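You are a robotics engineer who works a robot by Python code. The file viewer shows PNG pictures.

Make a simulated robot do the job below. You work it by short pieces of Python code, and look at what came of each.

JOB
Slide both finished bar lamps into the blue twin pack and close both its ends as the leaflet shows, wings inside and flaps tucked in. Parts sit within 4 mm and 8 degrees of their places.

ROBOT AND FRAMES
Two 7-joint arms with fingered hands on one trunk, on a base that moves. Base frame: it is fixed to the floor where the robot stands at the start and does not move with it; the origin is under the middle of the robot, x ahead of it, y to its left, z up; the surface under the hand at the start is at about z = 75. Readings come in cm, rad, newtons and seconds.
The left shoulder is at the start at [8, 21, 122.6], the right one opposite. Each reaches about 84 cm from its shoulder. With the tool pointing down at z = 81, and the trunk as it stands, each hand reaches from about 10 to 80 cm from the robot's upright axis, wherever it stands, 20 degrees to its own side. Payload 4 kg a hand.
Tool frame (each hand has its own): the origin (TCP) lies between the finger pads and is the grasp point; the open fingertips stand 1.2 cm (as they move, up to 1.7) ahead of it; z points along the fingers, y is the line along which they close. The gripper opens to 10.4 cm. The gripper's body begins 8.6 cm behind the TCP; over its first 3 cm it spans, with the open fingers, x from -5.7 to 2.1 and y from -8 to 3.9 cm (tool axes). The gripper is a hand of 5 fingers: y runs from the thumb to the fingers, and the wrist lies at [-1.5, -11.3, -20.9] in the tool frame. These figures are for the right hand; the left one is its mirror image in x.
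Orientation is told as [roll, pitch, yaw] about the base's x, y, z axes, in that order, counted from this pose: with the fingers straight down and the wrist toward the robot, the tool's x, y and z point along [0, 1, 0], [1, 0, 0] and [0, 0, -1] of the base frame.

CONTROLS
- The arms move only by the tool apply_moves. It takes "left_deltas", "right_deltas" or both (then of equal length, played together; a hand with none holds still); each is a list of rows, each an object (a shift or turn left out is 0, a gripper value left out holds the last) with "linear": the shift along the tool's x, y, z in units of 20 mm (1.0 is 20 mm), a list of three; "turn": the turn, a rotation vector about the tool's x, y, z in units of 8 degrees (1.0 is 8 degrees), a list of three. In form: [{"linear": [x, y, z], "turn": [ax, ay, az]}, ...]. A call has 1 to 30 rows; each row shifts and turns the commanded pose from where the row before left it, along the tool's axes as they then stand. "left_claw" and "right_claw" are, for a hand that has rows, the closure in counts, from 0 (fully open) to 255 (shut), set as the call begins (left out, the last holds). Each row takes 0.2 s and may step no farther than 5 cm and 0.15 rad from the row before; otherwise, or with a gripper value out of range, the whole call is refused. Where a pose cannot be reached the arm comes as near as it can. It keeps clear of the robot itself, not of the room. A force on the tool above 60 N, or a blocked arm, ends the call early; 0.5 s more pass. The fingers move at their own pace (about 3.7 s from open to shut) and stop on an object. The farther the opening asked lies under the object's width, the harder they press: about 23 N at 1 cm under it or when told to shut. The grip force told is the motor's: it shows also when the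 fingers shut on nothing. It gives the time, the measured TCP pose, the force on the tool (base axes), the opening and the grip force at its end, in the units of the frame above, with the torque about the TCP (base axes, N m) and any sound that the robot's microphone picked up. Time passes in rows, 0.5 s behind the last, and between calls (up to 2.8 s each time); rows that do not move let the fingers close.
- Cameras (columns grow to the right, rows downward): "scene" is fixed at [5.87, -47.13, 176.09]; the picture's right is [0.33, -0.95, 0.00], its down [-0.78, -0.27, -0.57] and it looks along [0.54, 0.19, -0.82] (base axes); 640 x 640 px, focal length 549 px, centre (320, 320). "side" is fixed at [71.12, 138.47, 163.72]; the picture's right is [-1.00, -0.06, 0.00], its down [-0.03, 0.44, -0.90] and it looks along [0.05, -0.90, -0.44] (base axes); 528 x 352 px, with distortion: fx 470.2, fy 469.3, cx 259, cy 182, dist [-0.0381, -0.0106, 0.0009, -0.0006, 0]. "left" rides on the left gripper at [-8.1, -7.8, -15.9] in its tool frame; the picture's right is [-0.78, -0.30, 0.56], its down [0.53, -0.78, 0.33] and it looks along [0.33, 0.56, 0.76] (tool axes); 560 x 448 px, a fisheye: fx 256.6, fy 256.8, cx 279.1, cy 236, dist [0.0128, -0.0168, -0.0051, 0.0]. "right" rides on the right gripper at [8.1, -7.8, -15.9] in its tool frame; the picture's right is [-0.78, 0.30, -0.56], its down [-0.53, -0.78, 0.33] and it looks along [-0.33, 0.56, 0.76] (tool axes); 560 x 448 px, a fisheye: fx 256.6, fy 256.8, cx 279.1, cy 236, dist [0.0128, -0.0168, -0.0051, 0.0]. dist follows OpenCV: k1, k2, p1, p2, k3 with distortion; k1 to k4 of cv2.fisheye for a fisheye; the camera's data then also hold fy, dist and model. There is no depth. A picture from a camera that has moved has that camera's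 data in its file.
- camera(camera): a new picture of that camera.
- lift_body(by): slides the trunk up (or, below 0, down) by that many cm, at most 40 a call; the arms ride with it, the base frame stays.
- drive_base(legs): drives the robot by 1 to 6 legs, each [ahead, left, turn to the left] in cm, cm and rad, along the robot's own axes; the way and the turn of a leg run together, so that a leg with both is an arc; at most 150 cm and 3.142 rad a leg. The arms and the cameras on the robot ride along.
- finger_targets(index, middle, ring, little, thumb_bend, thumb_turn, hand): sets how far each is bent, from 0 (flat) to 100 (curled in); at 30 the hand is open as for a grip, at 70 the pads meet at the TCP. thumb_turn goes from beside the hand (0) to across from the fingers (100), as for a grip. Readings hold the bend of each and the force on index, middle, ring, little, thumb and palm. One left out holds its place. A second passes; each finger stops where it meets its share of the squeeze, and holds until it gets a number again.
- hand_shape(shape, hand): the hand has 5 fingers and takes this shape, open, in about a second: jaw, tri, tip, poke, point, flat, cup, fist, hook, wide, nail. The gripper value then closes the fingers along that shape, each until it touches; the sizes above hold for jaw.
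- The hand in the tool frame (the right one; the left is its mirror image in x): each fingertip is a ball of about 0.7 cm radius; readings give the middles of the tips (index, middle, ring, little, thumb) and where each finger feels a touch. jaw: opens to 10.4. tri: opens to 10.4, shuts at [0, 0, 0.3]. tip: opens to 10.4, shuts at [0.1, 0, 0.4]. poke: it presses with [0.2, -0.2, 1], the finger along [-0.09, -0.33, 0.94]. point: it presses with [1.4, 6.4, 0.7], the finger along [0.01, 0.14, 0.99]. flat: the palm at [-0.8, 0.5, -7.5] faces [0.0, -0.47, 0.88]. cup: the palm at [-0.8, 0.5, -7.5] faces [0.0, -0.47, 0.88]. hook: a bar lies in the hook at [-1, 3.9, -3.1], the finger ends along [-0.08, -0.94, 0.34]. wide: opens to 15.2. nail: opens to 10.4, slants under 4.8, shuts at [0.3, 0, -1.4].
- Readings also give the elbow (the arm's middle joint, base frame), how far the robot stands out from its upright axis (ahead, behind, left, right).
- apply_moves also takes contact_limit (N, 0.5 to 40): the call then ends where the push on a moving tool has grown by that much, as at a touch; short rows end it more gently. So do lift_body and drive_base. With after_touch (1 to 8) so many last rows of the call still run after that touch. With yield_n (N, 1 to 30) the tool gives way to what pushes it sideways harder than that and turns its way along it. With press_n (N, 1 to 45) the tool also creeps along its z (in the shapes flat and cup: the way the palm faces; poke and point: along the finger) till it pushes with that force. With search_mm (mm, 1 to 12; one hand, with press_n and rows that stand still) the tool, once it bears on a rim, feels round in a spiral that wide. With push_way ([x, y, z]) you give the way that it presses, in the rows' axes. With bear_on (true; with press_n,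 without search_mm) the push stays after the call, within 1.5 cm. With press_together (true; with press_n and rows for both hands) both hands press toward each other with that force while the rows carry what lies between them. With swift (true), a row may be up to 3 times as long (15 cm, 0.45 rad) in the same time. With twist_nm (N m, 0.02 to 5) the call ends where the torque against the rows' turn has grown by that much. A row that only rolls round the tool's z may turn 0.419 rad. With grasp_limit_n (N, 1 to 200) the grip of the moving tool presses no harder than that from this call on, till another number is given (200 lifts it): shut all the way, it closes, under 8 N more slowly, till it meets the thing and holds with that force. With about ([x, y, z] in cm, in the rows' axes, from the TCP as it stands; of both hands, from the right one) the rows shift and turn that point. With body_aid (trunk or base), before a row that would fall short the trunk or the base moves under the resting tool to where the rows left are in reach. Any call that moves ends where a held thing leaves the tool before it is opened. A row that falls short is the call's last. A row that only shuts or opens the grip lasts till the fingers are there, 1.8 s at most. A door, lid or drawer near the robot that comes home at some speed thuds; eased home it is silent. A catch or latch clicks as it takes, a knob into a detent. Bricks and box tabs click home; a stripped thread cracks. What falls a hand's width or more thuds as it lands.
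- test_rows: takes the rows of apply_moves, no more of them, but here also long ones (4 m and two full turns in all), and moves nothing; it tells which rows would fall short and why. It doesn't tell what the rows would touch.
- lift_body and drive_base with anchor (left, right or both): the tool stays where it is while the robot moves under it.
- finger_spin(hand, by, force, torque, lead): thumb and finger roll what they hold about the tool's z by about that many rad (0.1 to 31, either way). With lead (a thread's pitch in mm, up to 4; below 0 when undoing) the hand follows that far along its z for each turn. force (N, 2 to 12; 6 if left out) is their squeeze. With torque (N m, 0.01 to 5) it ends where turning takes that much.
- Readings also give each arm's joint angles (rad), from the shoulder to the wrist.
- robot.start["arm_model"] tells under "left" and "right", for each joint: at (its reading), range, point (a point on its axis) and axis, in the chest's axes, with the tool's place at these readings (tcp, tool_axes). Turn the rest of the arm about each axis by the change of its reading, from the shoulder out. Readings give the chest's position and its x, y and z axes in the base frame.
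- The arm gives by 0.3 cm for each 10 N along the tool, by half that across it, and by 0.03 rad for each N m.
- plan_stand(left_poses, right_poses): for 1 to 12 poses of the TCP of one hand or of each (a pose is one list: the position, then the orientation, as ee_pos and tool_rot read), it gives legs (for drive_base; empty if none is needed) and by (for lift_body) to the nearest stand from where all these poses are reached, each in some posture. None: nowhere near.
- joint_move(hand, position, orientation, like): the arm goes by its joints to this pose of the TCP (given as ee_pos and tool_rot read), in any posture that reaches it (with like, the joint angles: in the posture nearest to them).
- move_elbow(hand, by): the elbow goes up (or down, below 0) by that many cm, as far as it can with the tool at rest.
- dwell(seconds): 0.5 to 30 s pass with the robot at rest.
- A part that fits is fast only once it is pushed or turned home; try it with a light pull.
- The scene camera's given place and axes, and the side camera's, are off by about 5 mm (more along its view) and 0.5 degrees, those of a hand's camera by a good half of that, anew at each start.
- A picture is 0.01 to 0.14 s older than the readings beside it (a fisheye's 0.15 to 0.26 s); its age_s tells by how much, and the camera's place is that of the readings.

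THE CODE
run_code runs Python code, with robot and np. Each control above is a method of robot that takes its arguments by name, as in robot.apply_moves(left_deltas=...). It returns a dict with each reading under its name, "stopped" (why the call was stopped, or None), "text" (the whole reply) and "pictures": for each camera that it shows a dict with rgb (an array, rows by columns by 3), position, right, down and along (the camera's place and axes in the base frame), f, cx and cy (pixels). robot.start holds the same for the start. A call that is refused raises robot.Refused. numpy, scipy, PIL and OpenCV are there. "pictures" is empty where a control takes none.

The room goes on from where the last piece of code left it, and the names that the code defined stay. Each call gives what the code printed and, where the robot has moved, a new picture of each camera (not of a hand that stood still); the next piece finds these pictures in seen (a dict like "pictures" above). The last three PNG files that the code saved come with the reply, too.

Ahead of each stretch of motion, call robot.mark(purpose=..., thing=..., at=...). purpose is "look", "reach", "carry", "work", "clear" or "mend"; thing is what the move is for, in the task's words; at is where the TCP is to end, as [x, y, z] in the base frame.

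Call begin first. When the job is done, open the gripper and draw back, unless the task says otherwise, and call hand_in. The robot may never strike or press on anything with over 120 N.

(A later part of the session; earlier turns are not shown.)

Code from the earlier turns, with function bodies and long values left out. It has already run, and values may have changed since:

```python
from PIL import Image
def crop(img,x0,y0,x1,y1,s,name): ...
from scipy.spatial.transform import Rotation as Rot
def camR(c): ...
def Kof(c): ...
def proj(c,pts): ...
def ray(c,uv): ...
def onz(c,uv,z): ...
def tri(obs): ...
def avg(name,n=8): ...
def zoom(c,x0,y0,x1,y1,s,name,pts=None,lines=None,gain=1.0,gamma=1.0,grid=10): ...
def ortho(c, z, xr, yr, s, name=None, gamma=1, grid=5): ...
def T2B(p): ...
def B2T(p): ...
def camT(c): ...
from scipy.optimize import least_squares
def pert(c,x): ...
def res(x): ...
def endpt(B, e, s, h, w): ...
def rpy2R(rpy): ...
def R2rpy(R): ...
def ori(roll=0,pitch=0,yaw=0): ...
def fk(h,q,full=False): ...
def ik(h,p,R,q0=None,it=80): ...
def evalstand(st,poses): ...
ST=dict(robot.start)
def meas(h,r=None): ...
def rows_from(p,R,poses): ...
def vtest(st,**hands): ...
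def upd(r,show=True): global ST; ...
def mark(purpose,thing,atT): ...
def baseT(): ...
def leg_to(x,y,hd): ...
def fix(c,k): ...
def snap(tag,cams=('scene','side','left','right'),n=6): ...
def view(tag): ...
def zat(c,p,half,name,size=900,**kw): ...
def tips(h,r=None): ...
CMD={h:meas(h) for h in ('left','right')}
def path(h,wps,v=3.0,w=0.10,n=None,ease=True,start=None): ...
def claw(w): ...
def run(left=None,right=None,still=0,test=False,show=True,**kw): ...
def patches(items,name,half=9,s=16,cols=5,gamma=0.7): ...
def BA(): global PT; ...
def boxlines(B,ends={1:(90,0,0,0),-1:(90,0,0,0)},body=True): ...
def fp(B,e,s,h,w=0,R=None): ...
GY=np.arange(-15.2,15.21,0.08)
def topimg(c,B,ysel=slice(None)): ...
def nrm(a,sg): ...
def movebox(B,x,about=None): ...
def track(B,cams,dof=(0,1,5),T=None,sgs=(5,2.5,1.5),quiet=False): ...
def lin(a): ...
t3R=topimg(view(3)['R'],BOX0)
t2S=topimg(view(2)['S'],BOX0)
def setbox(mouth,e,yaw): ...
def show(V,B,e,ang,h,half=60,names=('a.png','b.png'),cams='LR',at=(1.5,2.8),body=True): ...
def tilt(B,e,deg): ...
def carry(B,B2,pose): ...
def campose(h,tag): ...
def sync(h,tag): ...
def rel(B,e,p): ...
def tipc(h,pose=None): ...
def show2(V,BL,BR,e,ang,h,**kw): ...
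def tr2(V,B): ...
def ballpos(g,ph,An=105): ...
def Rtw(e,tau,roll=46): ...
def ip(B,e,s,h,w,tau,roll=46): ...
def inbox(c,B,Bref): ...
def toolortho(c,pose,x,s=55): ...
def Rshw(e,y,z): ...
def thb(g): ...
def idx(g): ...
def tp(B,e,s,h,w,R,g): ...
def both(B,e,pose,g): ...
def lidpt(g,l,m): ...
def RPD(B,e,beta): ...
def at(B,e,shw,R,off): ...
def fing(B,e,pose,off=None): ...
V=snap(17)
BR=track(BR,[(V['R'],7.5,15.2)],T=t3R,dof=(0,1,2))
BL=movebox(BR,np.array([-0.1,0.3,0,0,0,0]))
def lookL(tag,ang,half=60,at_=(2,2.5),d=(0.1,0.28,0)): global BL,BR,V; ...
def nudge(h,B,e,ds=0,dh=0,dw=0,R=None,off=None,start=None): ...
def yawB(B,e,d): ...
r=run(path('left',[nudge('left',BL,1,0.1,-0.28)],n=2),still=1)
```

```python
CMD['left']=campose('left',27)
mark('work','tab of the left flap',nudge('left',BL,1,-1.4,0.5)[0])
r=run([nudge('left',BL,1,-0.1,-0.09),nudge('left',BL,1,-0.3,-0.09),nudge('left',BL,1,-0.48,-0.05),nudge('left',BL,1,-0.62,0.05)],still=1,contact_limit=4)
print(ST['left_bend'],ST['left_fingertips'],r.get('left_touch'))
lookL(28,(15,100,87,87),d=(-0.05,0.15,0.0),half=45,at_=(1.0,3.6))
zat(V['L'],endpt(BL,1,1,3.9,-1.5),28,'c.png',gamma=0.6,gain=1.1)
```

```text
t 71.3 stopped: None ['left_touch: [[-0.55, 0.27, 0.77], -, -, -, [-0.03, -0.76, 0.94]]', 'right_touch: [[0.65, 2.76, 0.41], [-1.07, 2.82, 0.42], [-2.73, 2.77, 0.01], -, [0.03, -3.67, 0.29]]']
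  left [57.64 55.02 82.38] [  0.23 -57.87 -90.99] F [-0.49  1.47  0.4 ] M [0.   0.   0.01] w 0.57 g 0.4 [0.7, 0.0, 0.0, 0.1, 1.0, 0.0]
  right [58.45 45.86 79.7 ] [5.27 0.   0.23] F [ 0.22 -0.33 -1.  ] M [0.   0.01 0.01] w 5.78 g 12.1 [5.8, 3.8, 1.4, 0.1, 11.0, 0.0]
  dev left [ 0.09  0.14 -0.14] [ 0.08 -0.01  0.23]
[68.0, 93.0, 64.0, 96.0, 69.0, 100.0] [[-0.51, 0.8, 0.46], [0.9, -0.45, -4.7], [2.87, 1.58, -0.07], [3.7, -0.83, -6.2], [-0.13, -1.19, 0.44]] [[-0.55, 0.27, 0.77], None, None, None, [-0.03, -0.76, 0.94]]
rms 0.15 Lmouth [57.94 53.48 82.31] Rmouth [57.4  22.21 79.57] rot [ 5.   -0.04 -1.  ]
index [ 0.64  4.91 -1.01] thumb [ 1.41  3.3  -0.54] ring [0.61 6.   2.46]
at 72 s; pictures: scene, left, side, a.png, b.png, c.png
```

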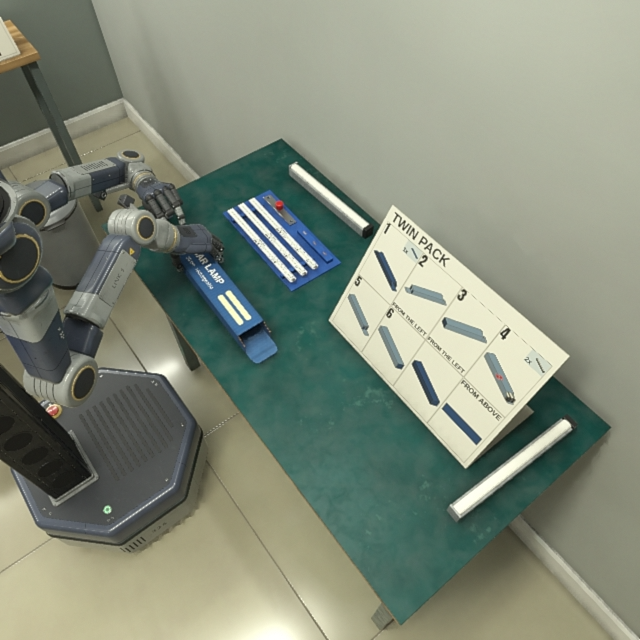

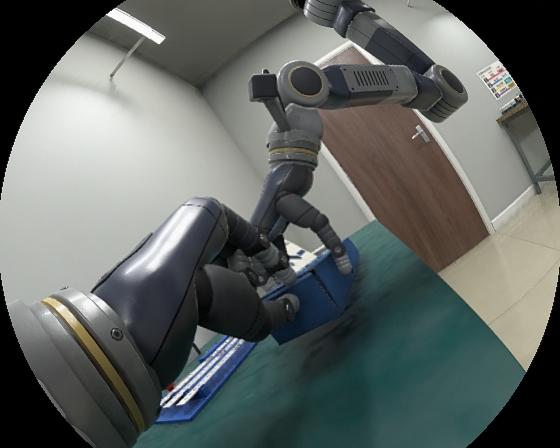

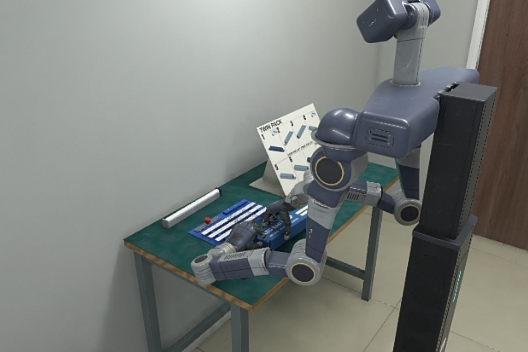

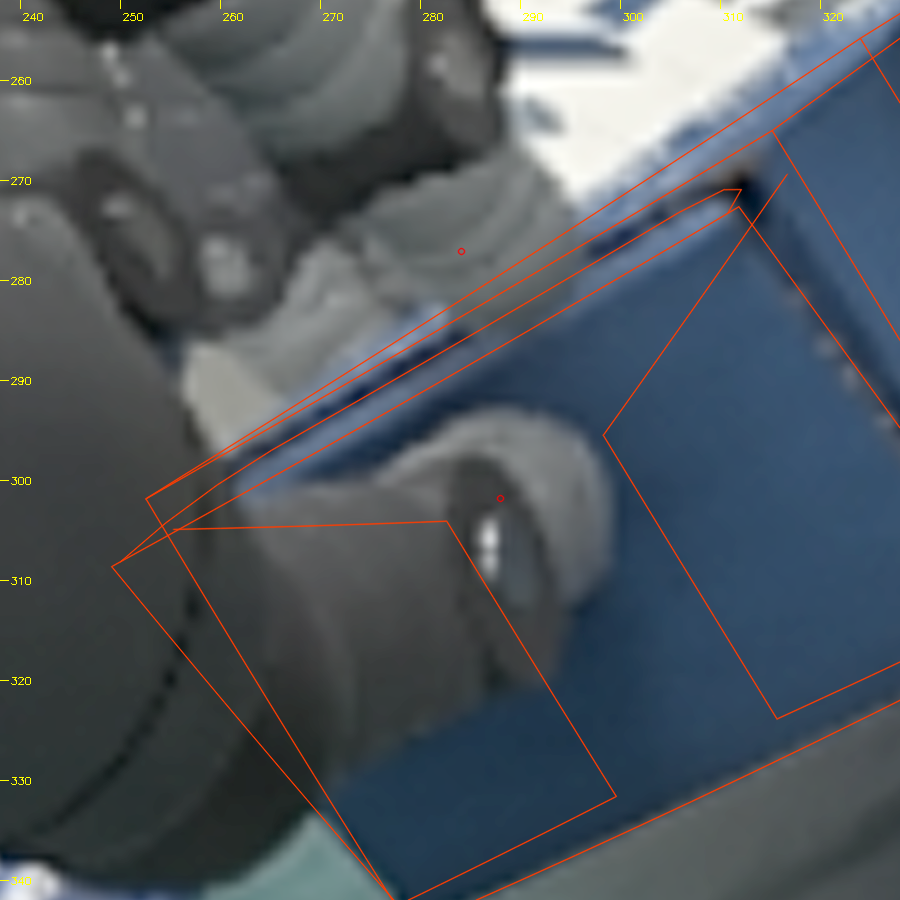

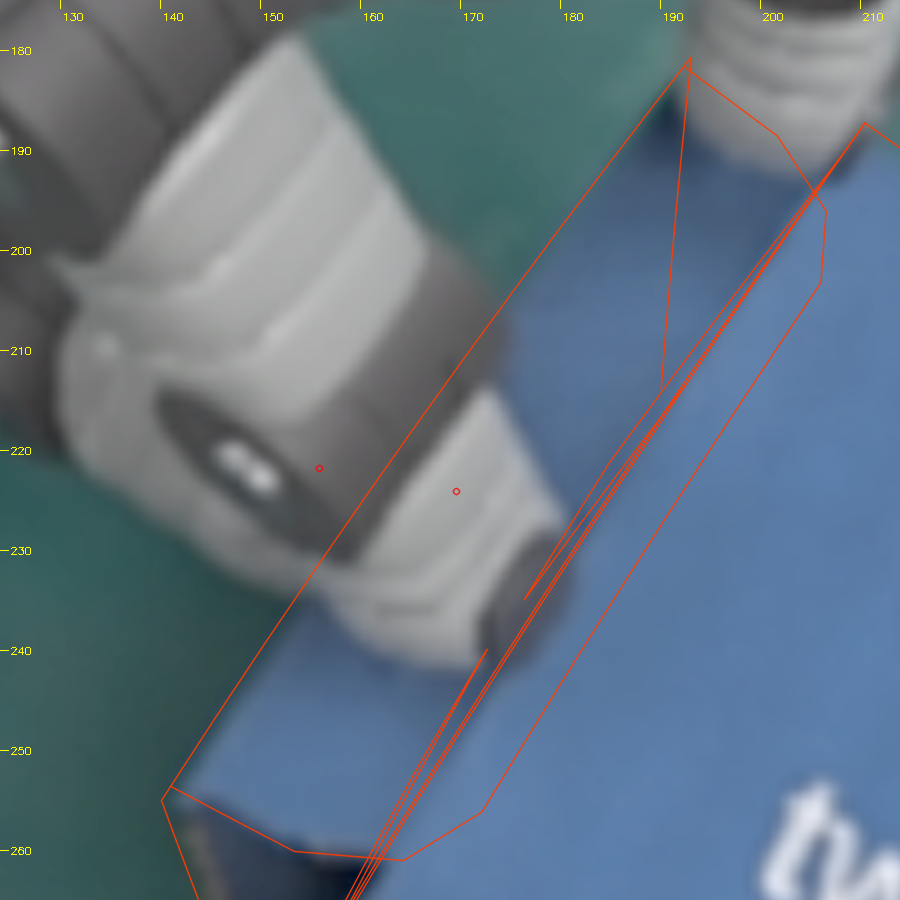

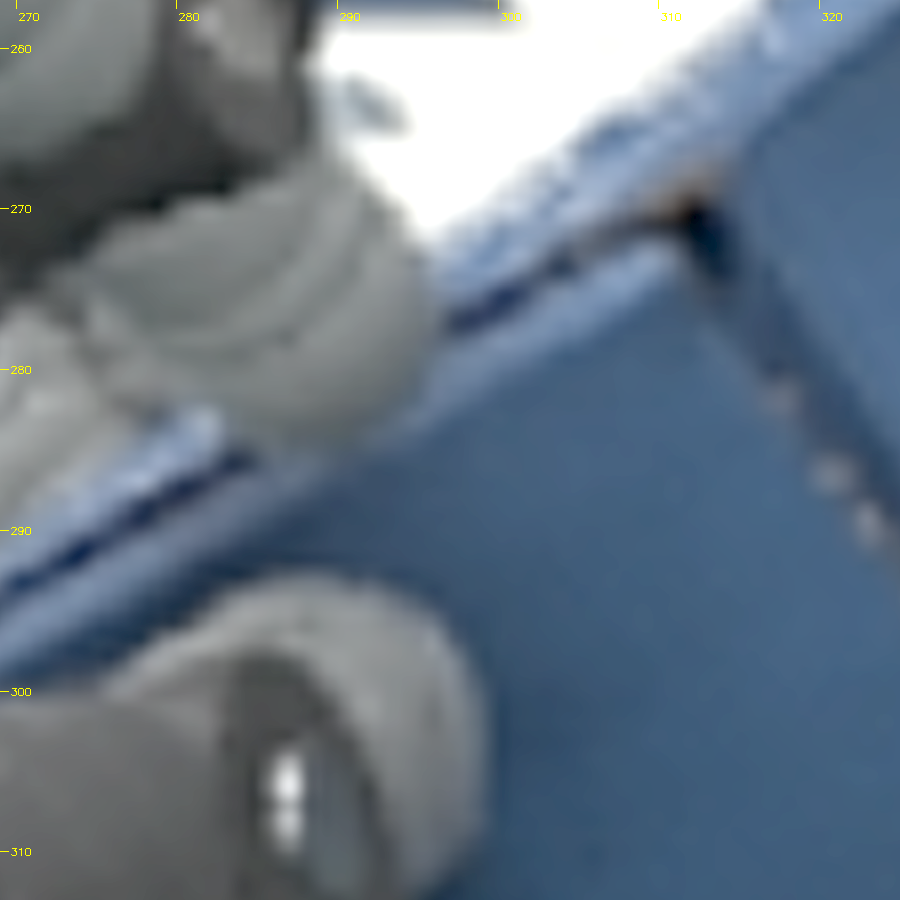

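```python
CMD['left']=campose('left',28)
r=run([nudge('left',BL,1,-0.12,0.2),nudge('left',BL,1,-0.35,0.42),nudge('left',BL,1,-0.62,0.5),nudge('left',BL,1,-0.85,0.5),nudge('left',BL,1,-1.05,0.5),nudge('left',BL,1,-1.2,0.5),nudge('left',BL,1,-1.3,0.5)],still=2,contact_limit=6)
print(r['text'])
lookL(29,(0,90,None,None),d=(-0.05,0.15,0.0),half=45,at_=(0.5,3.6))
zat(V['L'],endpt(BL,1,0.3,2.5,-1.5),40,'c.png',gamma=0.6,gain=1.1)
```

```text
t 74.2 stopped: None ['left_touch: [-, -, -, -, [-0.04, -1.49, 1.12]]', 'right_touch: [[0.54, 2.79, 0.46], [-1.07, 2.8, 0.43], [-2.76, 2.78, 0.09], -, [0.0, -3.56, 0.23]]']
  left [57.4  53.84 82.83] [  0.17 -57.75 -91.16] F [-1.26  3.72  0.1 ] M [0.11 0.01 0.  ] w 0.66 g 2.2 [0.1, 0.0, 0.1, 0.0, 3.9, 0.0]
  right [58.53 45.64 79.8 ] [4.93 0.17 0.05] F [ 1.53 -4.5  -1.4 ] M [ 0.   -0.02  0.01] w 5.78 g 12.2 [6.6, 3.6, 1.4, 0.0, 10.8, 0.0]
  dev left [-0.07  0.29 -0.05] [ 0.26 -0.06 -0.05]
t: 74.2
left_ee_pos: [77.56, 13.35, 82.83]
left_tool_rot: [0.003, -1.008, -2.174]
left_ft_force: [1.0, 3.8, 0.1]
left_mean force: [1.79, 4.0, 0.14]
left_wrist_torque: [0.1, -0.05, 0.0]
left_gripper_width: 0.66
left_finger_force: 2.2
left_shape: fingers
left_bend: [70.0, 93.0, 64.0, 96.0, 66.0, 100.0]
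left_finger forces: [0.1, 0.0, 0.1, 0.0, 3.9, 0.0]
left_fingertips: [[-0.68, 0.56, 0.43], [0.9, -0.45, -4.7], [2.87, 1.58, -0.07], [3.7, -0.83, -6.2], [0.0, -1.37, 0.33]]
left_touch: [-, -, -, -, [-0.04, -1.49, 1.12]]
left_joint angles: [0.045, 0.271, 0.251, 0.948, 1.478, -1.869, -1.925]
left_elbow: [64.81, 40.76, 93.23]
right_ee_pos: [73.99, 5.88, 79.8]
right_tool_rot: [0.086, 0.003, -0.582]
right_ft_force: [-1.2, -4.6, -1.4]
right_mean force: [-2.04, -3.55, 0.36]
right_wrist_torque: [-0.01, -0.02, 0.01]
right_gripper_width: 5.78
right_finger_force: 12.2
right_shape: jaw
right_bend: [50.0, 50.0, 50.0, 45.0, 46.0, 100.0]
right_finger forces: [6.6, 3.6, 1.4, 0.0, 10.8, 0.0]
right_fingertips: [[0.54, 3.31, 0.45], [-1.11, 3.29, 0.39], [-2.81, 3.37, 0.05], [-4.23, 4.17, -1.14], [-0.1, -4.17, 0.27]]
right_touch: [[0.54, 2.79, 0.46], [-1.07, 2.8, 0.43], [-2.76, 2.78, 0.09], -, [0.0, -3.56, 0.23]]
right_joint angles: [-0.478, -0.044, -0.108, 1.81, -0.311, -1.189, 0.653]
right_elbow: [33.3, 9.36, 92.7]
left joints allow a turn about the tool's z of: [1.222, -3.491]
trunk travel left (down, up): [-60.1, 23.9]
robot x, y, heading: [41.5, 31.01, -0.573]
stands out: [47.7, 27.0, 32.5, 29.7]
chest position: [41.54, 30.98, 122.51]
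chest axes: [[0.8405, -0.5417, -0.0018], [0.5417, 0.8405, -0.0002], [0.0016, -0.0008, 1.0]]
rms 0.15 Lmouth [58.12 53.28 82.34] Rmouth [57.57 22.01 79.6 ] rot [ 5.   -0.04 -1.  ]
index [-0.31  5.3  -1.31] thumb [ 0.65  3.58 -0.71] ring [-0.34  6.38  2.16]
at 74 s; pictures: scene, left, side, a.png, b.png, c.png
```

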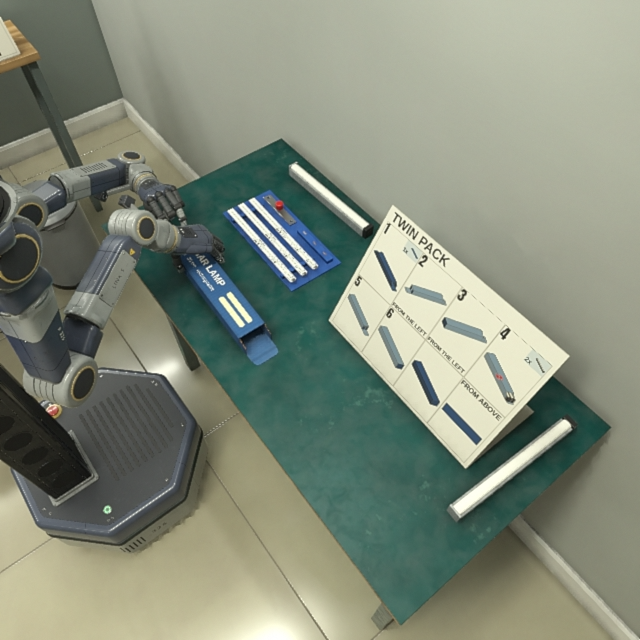

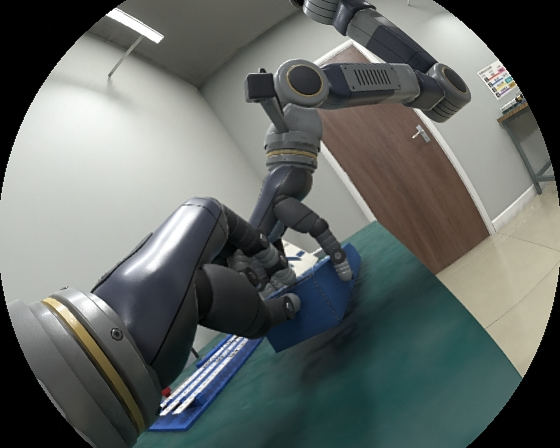

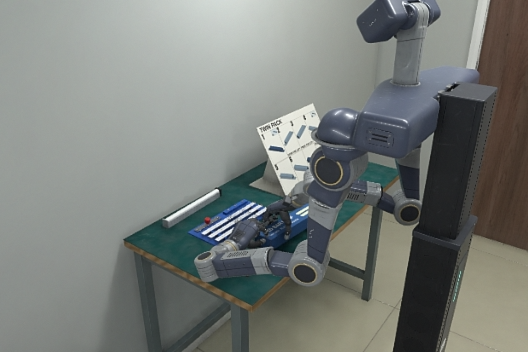

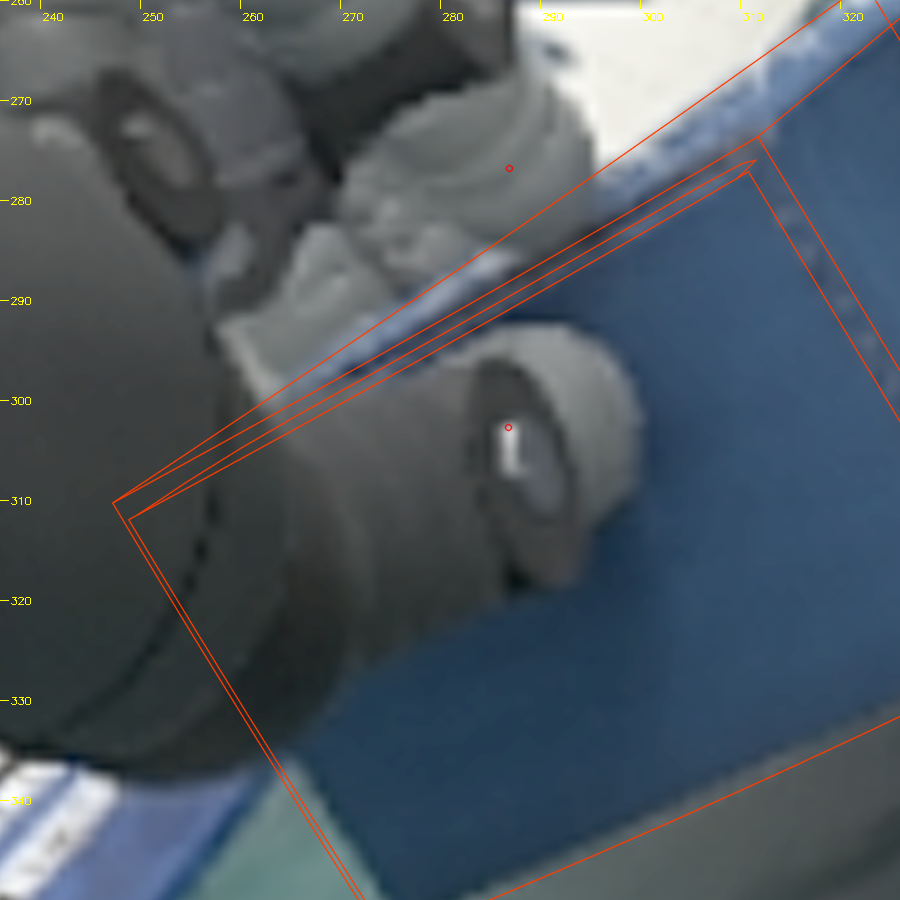

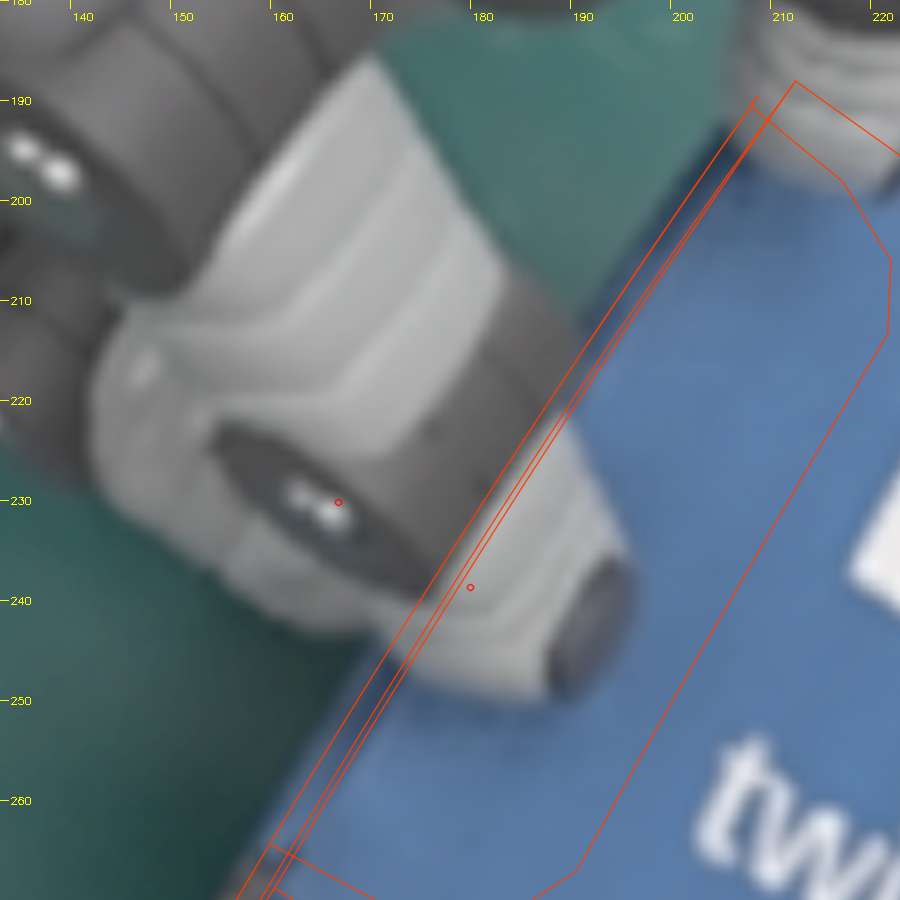

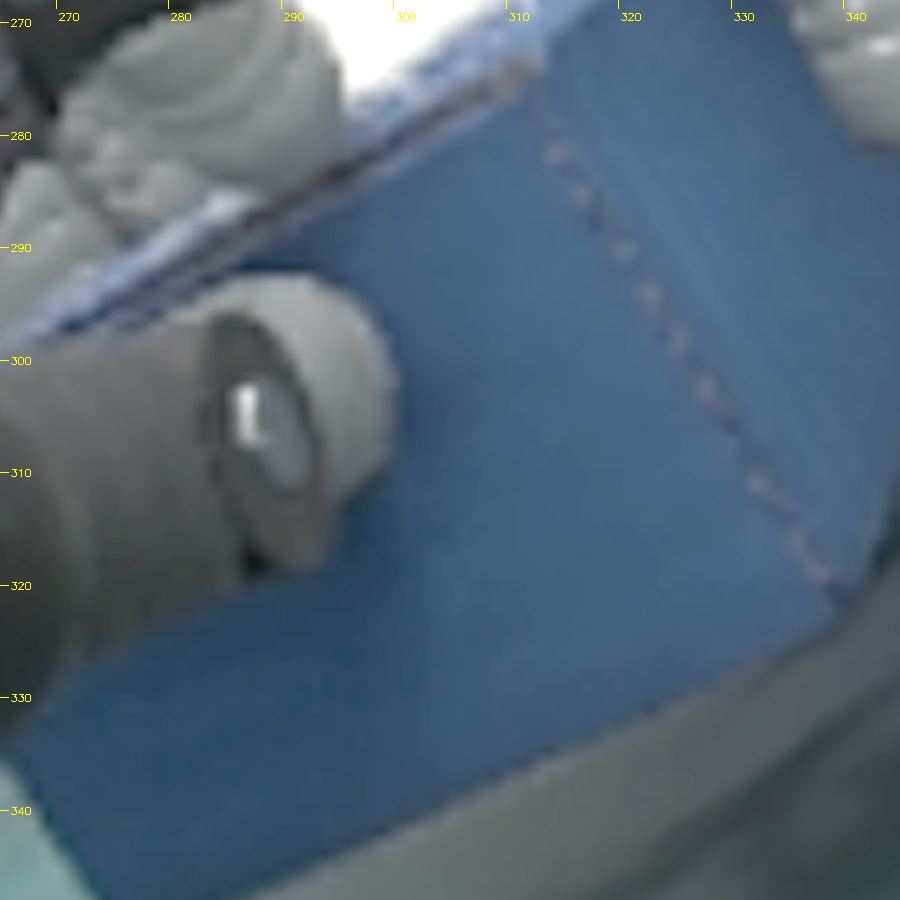

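```python
r=run([nudge('left',BL,1,-0.25,0),nudge('left',BL,1,-0.5,0)],still=1)
print([l for l in r['text'].split('\n') if not l.startswith(('left_','right_','chest','stands','robot','trunk'))],r.get('left_mean force'))
lookL(30,None,d=(-0.05,0.15,0.0),half=45,at_=(0.5,3.6))
```

```text
t 75.4 stopped: None ['left_touch: [-, -, -, -, [0.09, -1.56, 1.11]]', 'right_touch: [[0.49, 2.77, 0.33], [-1.06, 2.83, 0.4], [-2.8, 2.77, -0.07], -, [-0.06, -3.58, 0.19]]']
  left [57.5  53.47 82.68] [ -0.   -57.64 -90.87] F [-0.23  9.07  0.2 ] M [ 0.21  0.04 -0.01] w 0.69 g 4.8 [0.1, 0.1, 0.1, 0.0, 9.5, 0.0]
  right [58.52 45.39 79.75] [ 4.87  0.06 -0.23] F [ 1.34 -8.94  0.  ] M [ 0.02 -0.01 -0.02] w 5.81 g 11.8 [6.8, 3.6, 1.6, 0.0, 10.7, 0.0]
  dev left [ 0.03  0.42 -0.16] [0.37 0.03 0.09]
['t: 75.4', "left joints allow a turn about the tool's z of: [1.222, -4.538]"] None
rms 0.21 Lmouth [58.29 52.8  82.23] Rmouth [57.74 21.53 79.5 ] rot [ 5.   -0.04 -1.  ]
index [-0.24  5.37 -1.31] thumb [ 0.73  3.65 -0.72] ring [-0.25  6.45  2.16]
at 75 s; pictures: scene, left, side, a.png, b.png
```

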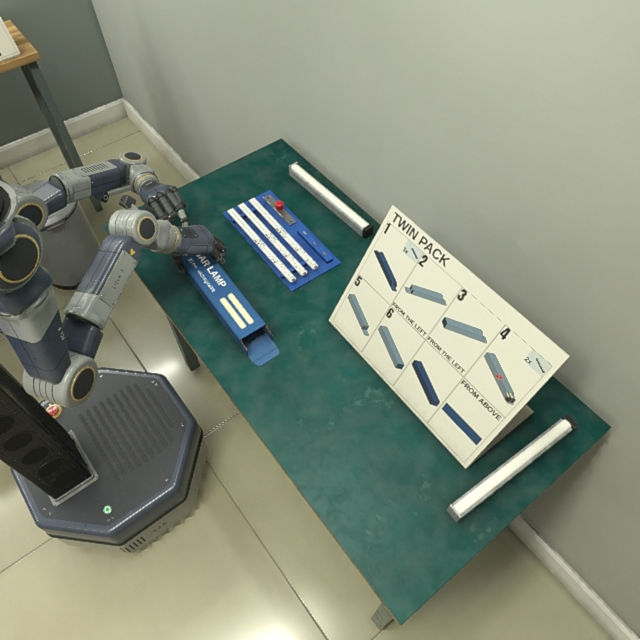

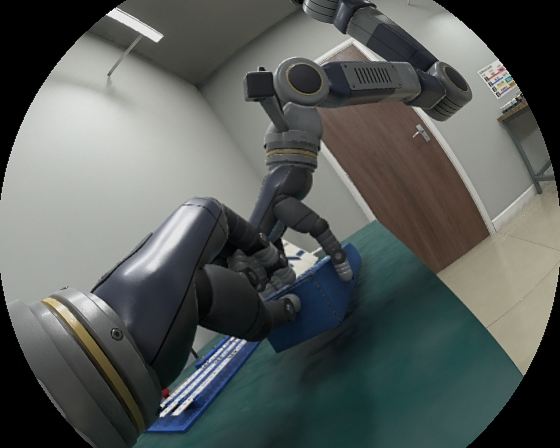

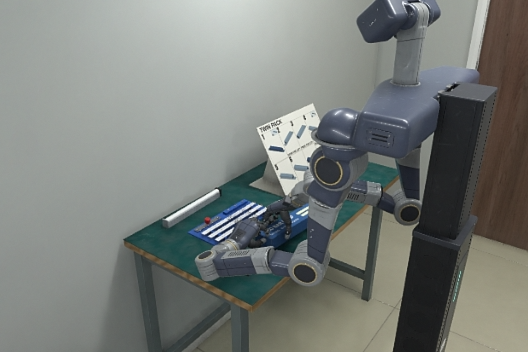

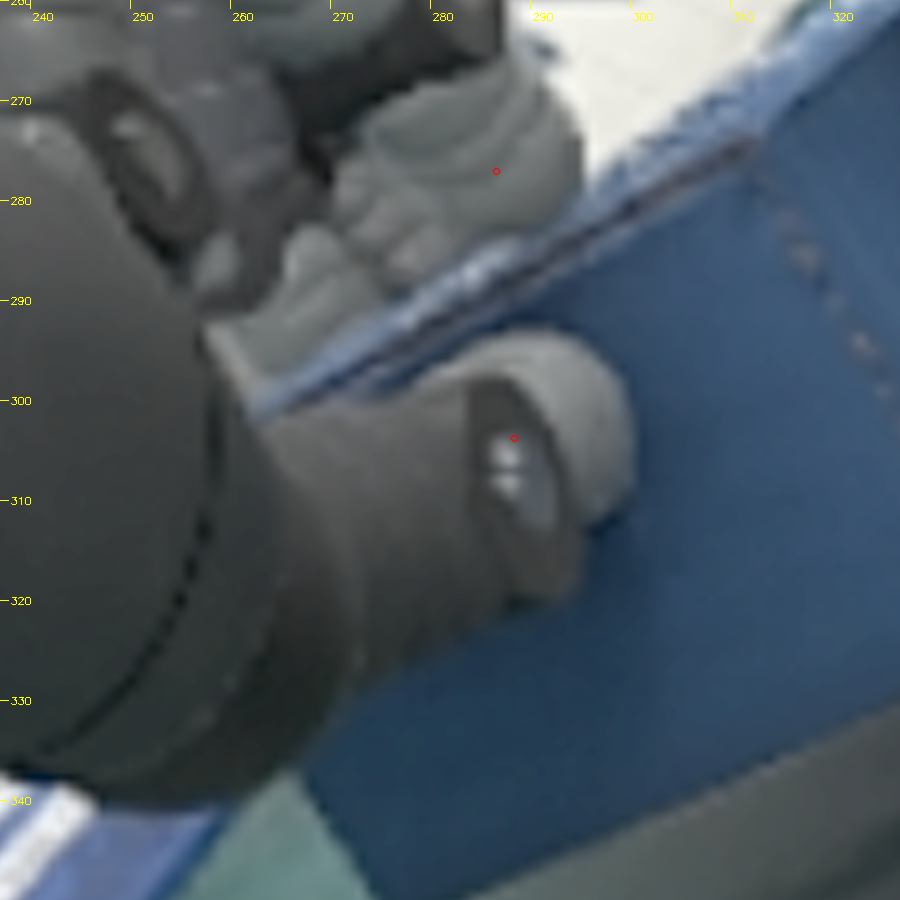

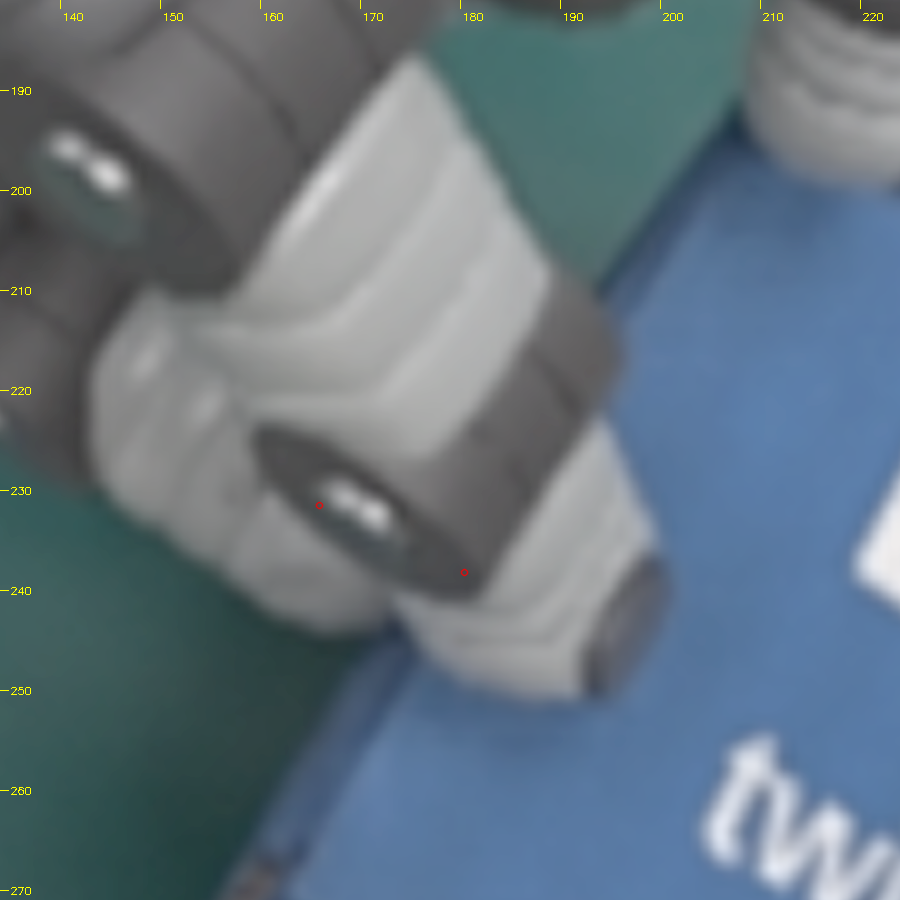

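```python
goal=nudge('left',BL,1,3.0,1.8,0,RPD(BL,1,33))
mark('clear','left flap',goal[0])
r=run(path('left',[goal],n=3),still=1)
lookL(31,None,d=(-0.05,0.15,0.0),half=50,at_=(0.3,3))
```

```text
t 76.7 stopped: None ['right_touch: [[0.61, 2.9, 0.35], [-1.11, 2.82, 0.4], [-2.78, 2.66, -0.01], -, [0.24, -3.62, 0.27]]']
  left [57.5  56.03 84.72] [ -0.11 -52.02 -90.76] F [-0.36 -0.36 -0.7 ] M [ 0.03 -0.03 -0.03] w 0.62 g 0.0 [0.0, 0.0, 0.0, 0.0, 0.1, 0.1]
  right [58.33 45.83 79.77] [5.1  0.06 0.11] F [-0.31 -1.16  0.4 ] M [-0.02 -0.   -0.03] w 5.79 g 12.0 [7.2, 2.9, 1.0, 0.0, 11.1, 0.0]
  dev left [-0.01  0.14 -0.17] [-0.02  0.07  0.15]
rms 0.23 Lmouth [58.23 53.4  82.22] Rmouth [57.69 22.13 79.48] rot [ 5.   -0.04 -1.  ]
index [ 1.91  7.08 -1.43] thumb [ 3.    5.58 -0.95] ring [1.78 8.15 2.04]
at 77 s; pictures: scene, right, left, side, a.png, b.png
```

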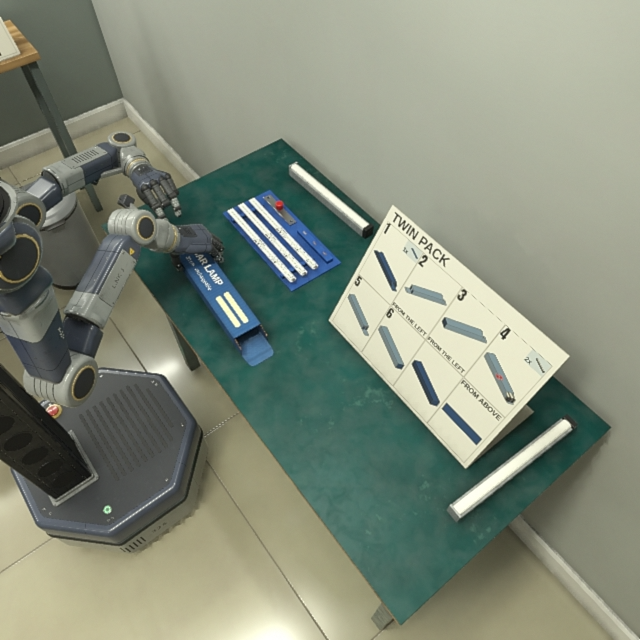

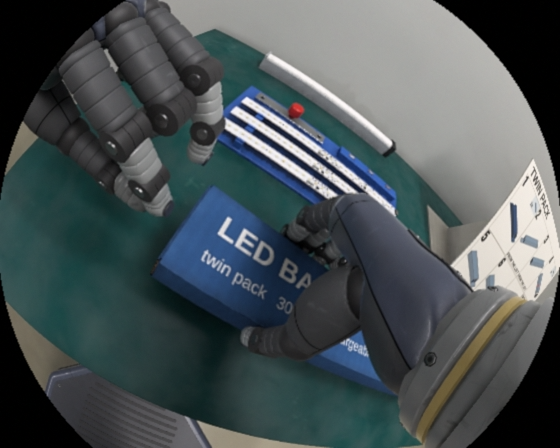

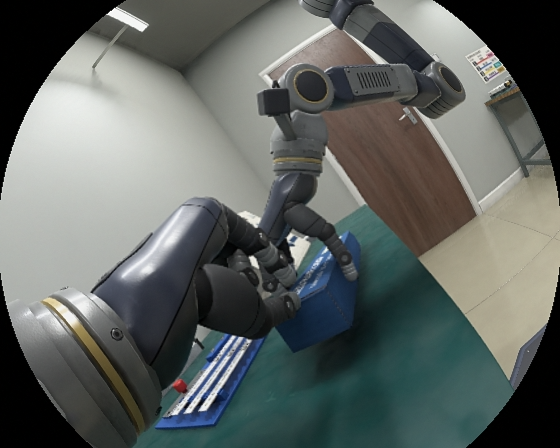

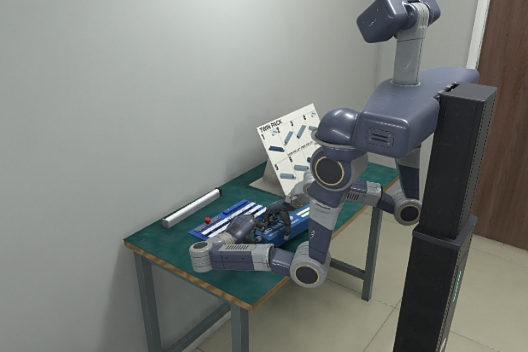

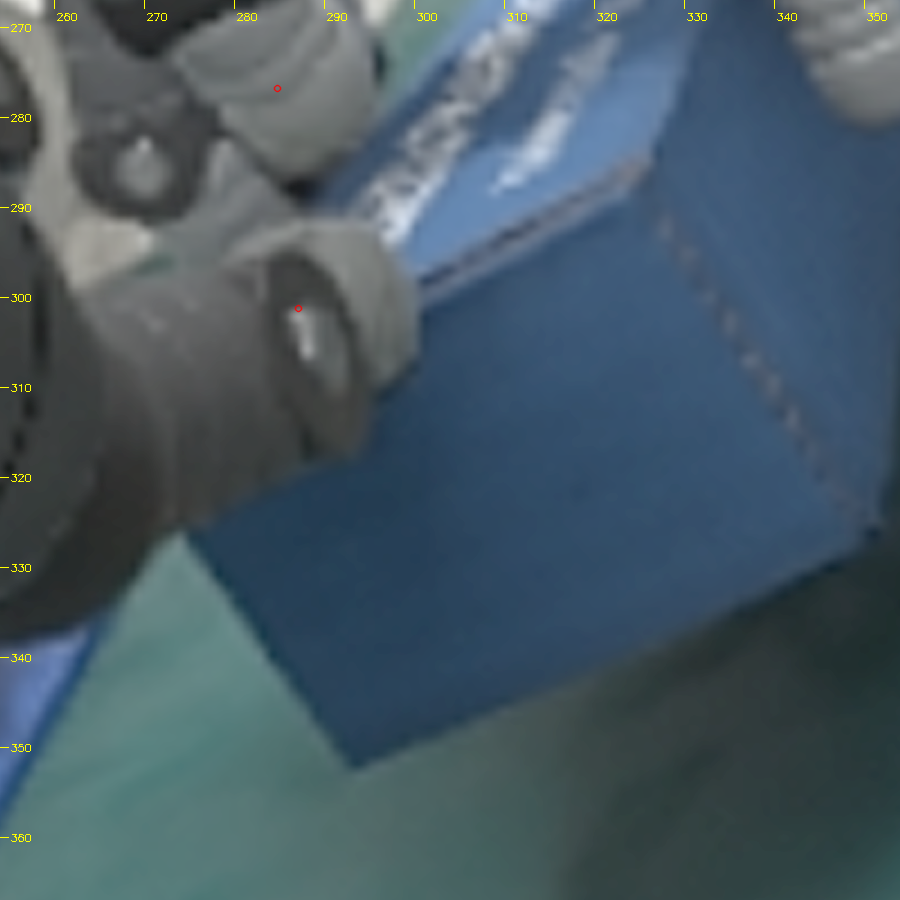

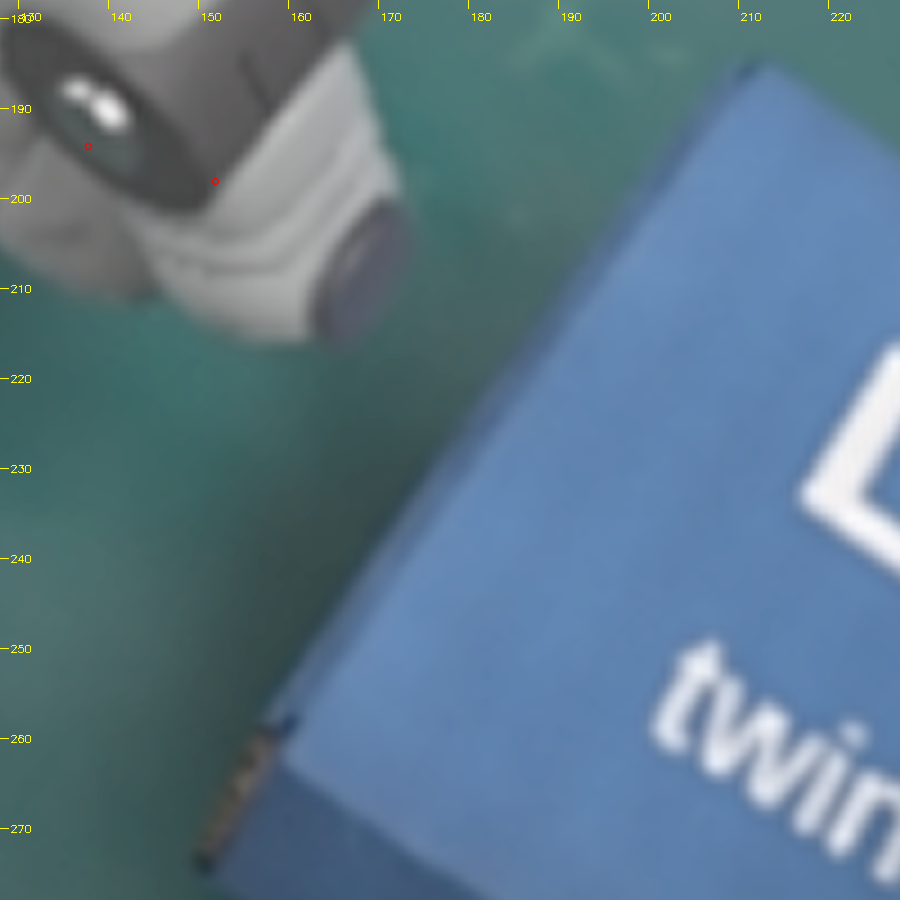

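```python
def track2(B,cams,dof=(0,1,2,3,4,5),sgs=(5,2.5,1.5)):
    x=np.zeros(len(dof)); sc=np.array([1,1,1,.1,.1,.1])
    def full(x):
        f=np.zeros(6); f[list(dof)]=x; return f*sc
    for sg in sgs:
        sel=[(GY>=a)&(GY<=b) for c,a,b,T in cams]; Ts=[nrm(cm[3][:,s],sg) for s,cm in zip(sel,cams)]
        def res(x):
            B2=movebox(B,full(x-1))
            return np.concatenate([(nrm(topimg(cm[0],B2,s),sg)-t)[::2,::2].ravel() for cm,s,t in zip(cams,sel,Ts)])
        s_=least_squares(res,x+1,loss='soft_l1',f_scale=0.4,diff_step=0.01,max_nfev=30); x=s_.x-1
    B2=movebox(B,full(x))
    print('rms %.2f'%np.sqrt((s_.fun**2).mean()),'Lmouth',endpt(B2,1,0,B['H'],0),'Rmouth',endpt(B2,-1,0,B['H'],0),'rot',np.degrees(Rot.from_matrix(B2['R']).as_rotvec()))
    return B2
B31=track2(movebox(BR,np.r_[0,0,0,0,0,-0.04],about=meas('right')[0]),[(V['R'],7.5,15.2,t3R),(V['S'],-15,1,t2S)])
zat(V['S'],endpt(B31,-1,0,2,0),35,'a.png',gamma=0.7,lines=boxlines(B31))
ims=[ortho(view(t)[k],75.02,(92,104),(27,66),28,gamma=0.8,grid=2) for t,k in ((2,'L'),(2,'R'),(3,'R'),(2,'S'))]
Image.fromarray(np.vstack(ims)).save('b.png')
zoom(view(2)['L'],295,75,425,175,8,'c.png')
```

```text
rms 0.16 Lmouth [58.3  53.46 82.23] Rmouth [56.87 22.17 80.11] rot [ 3.86 -0.73 -2.64]
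at 77 s; pictures: a.png, b.png, c.png
```

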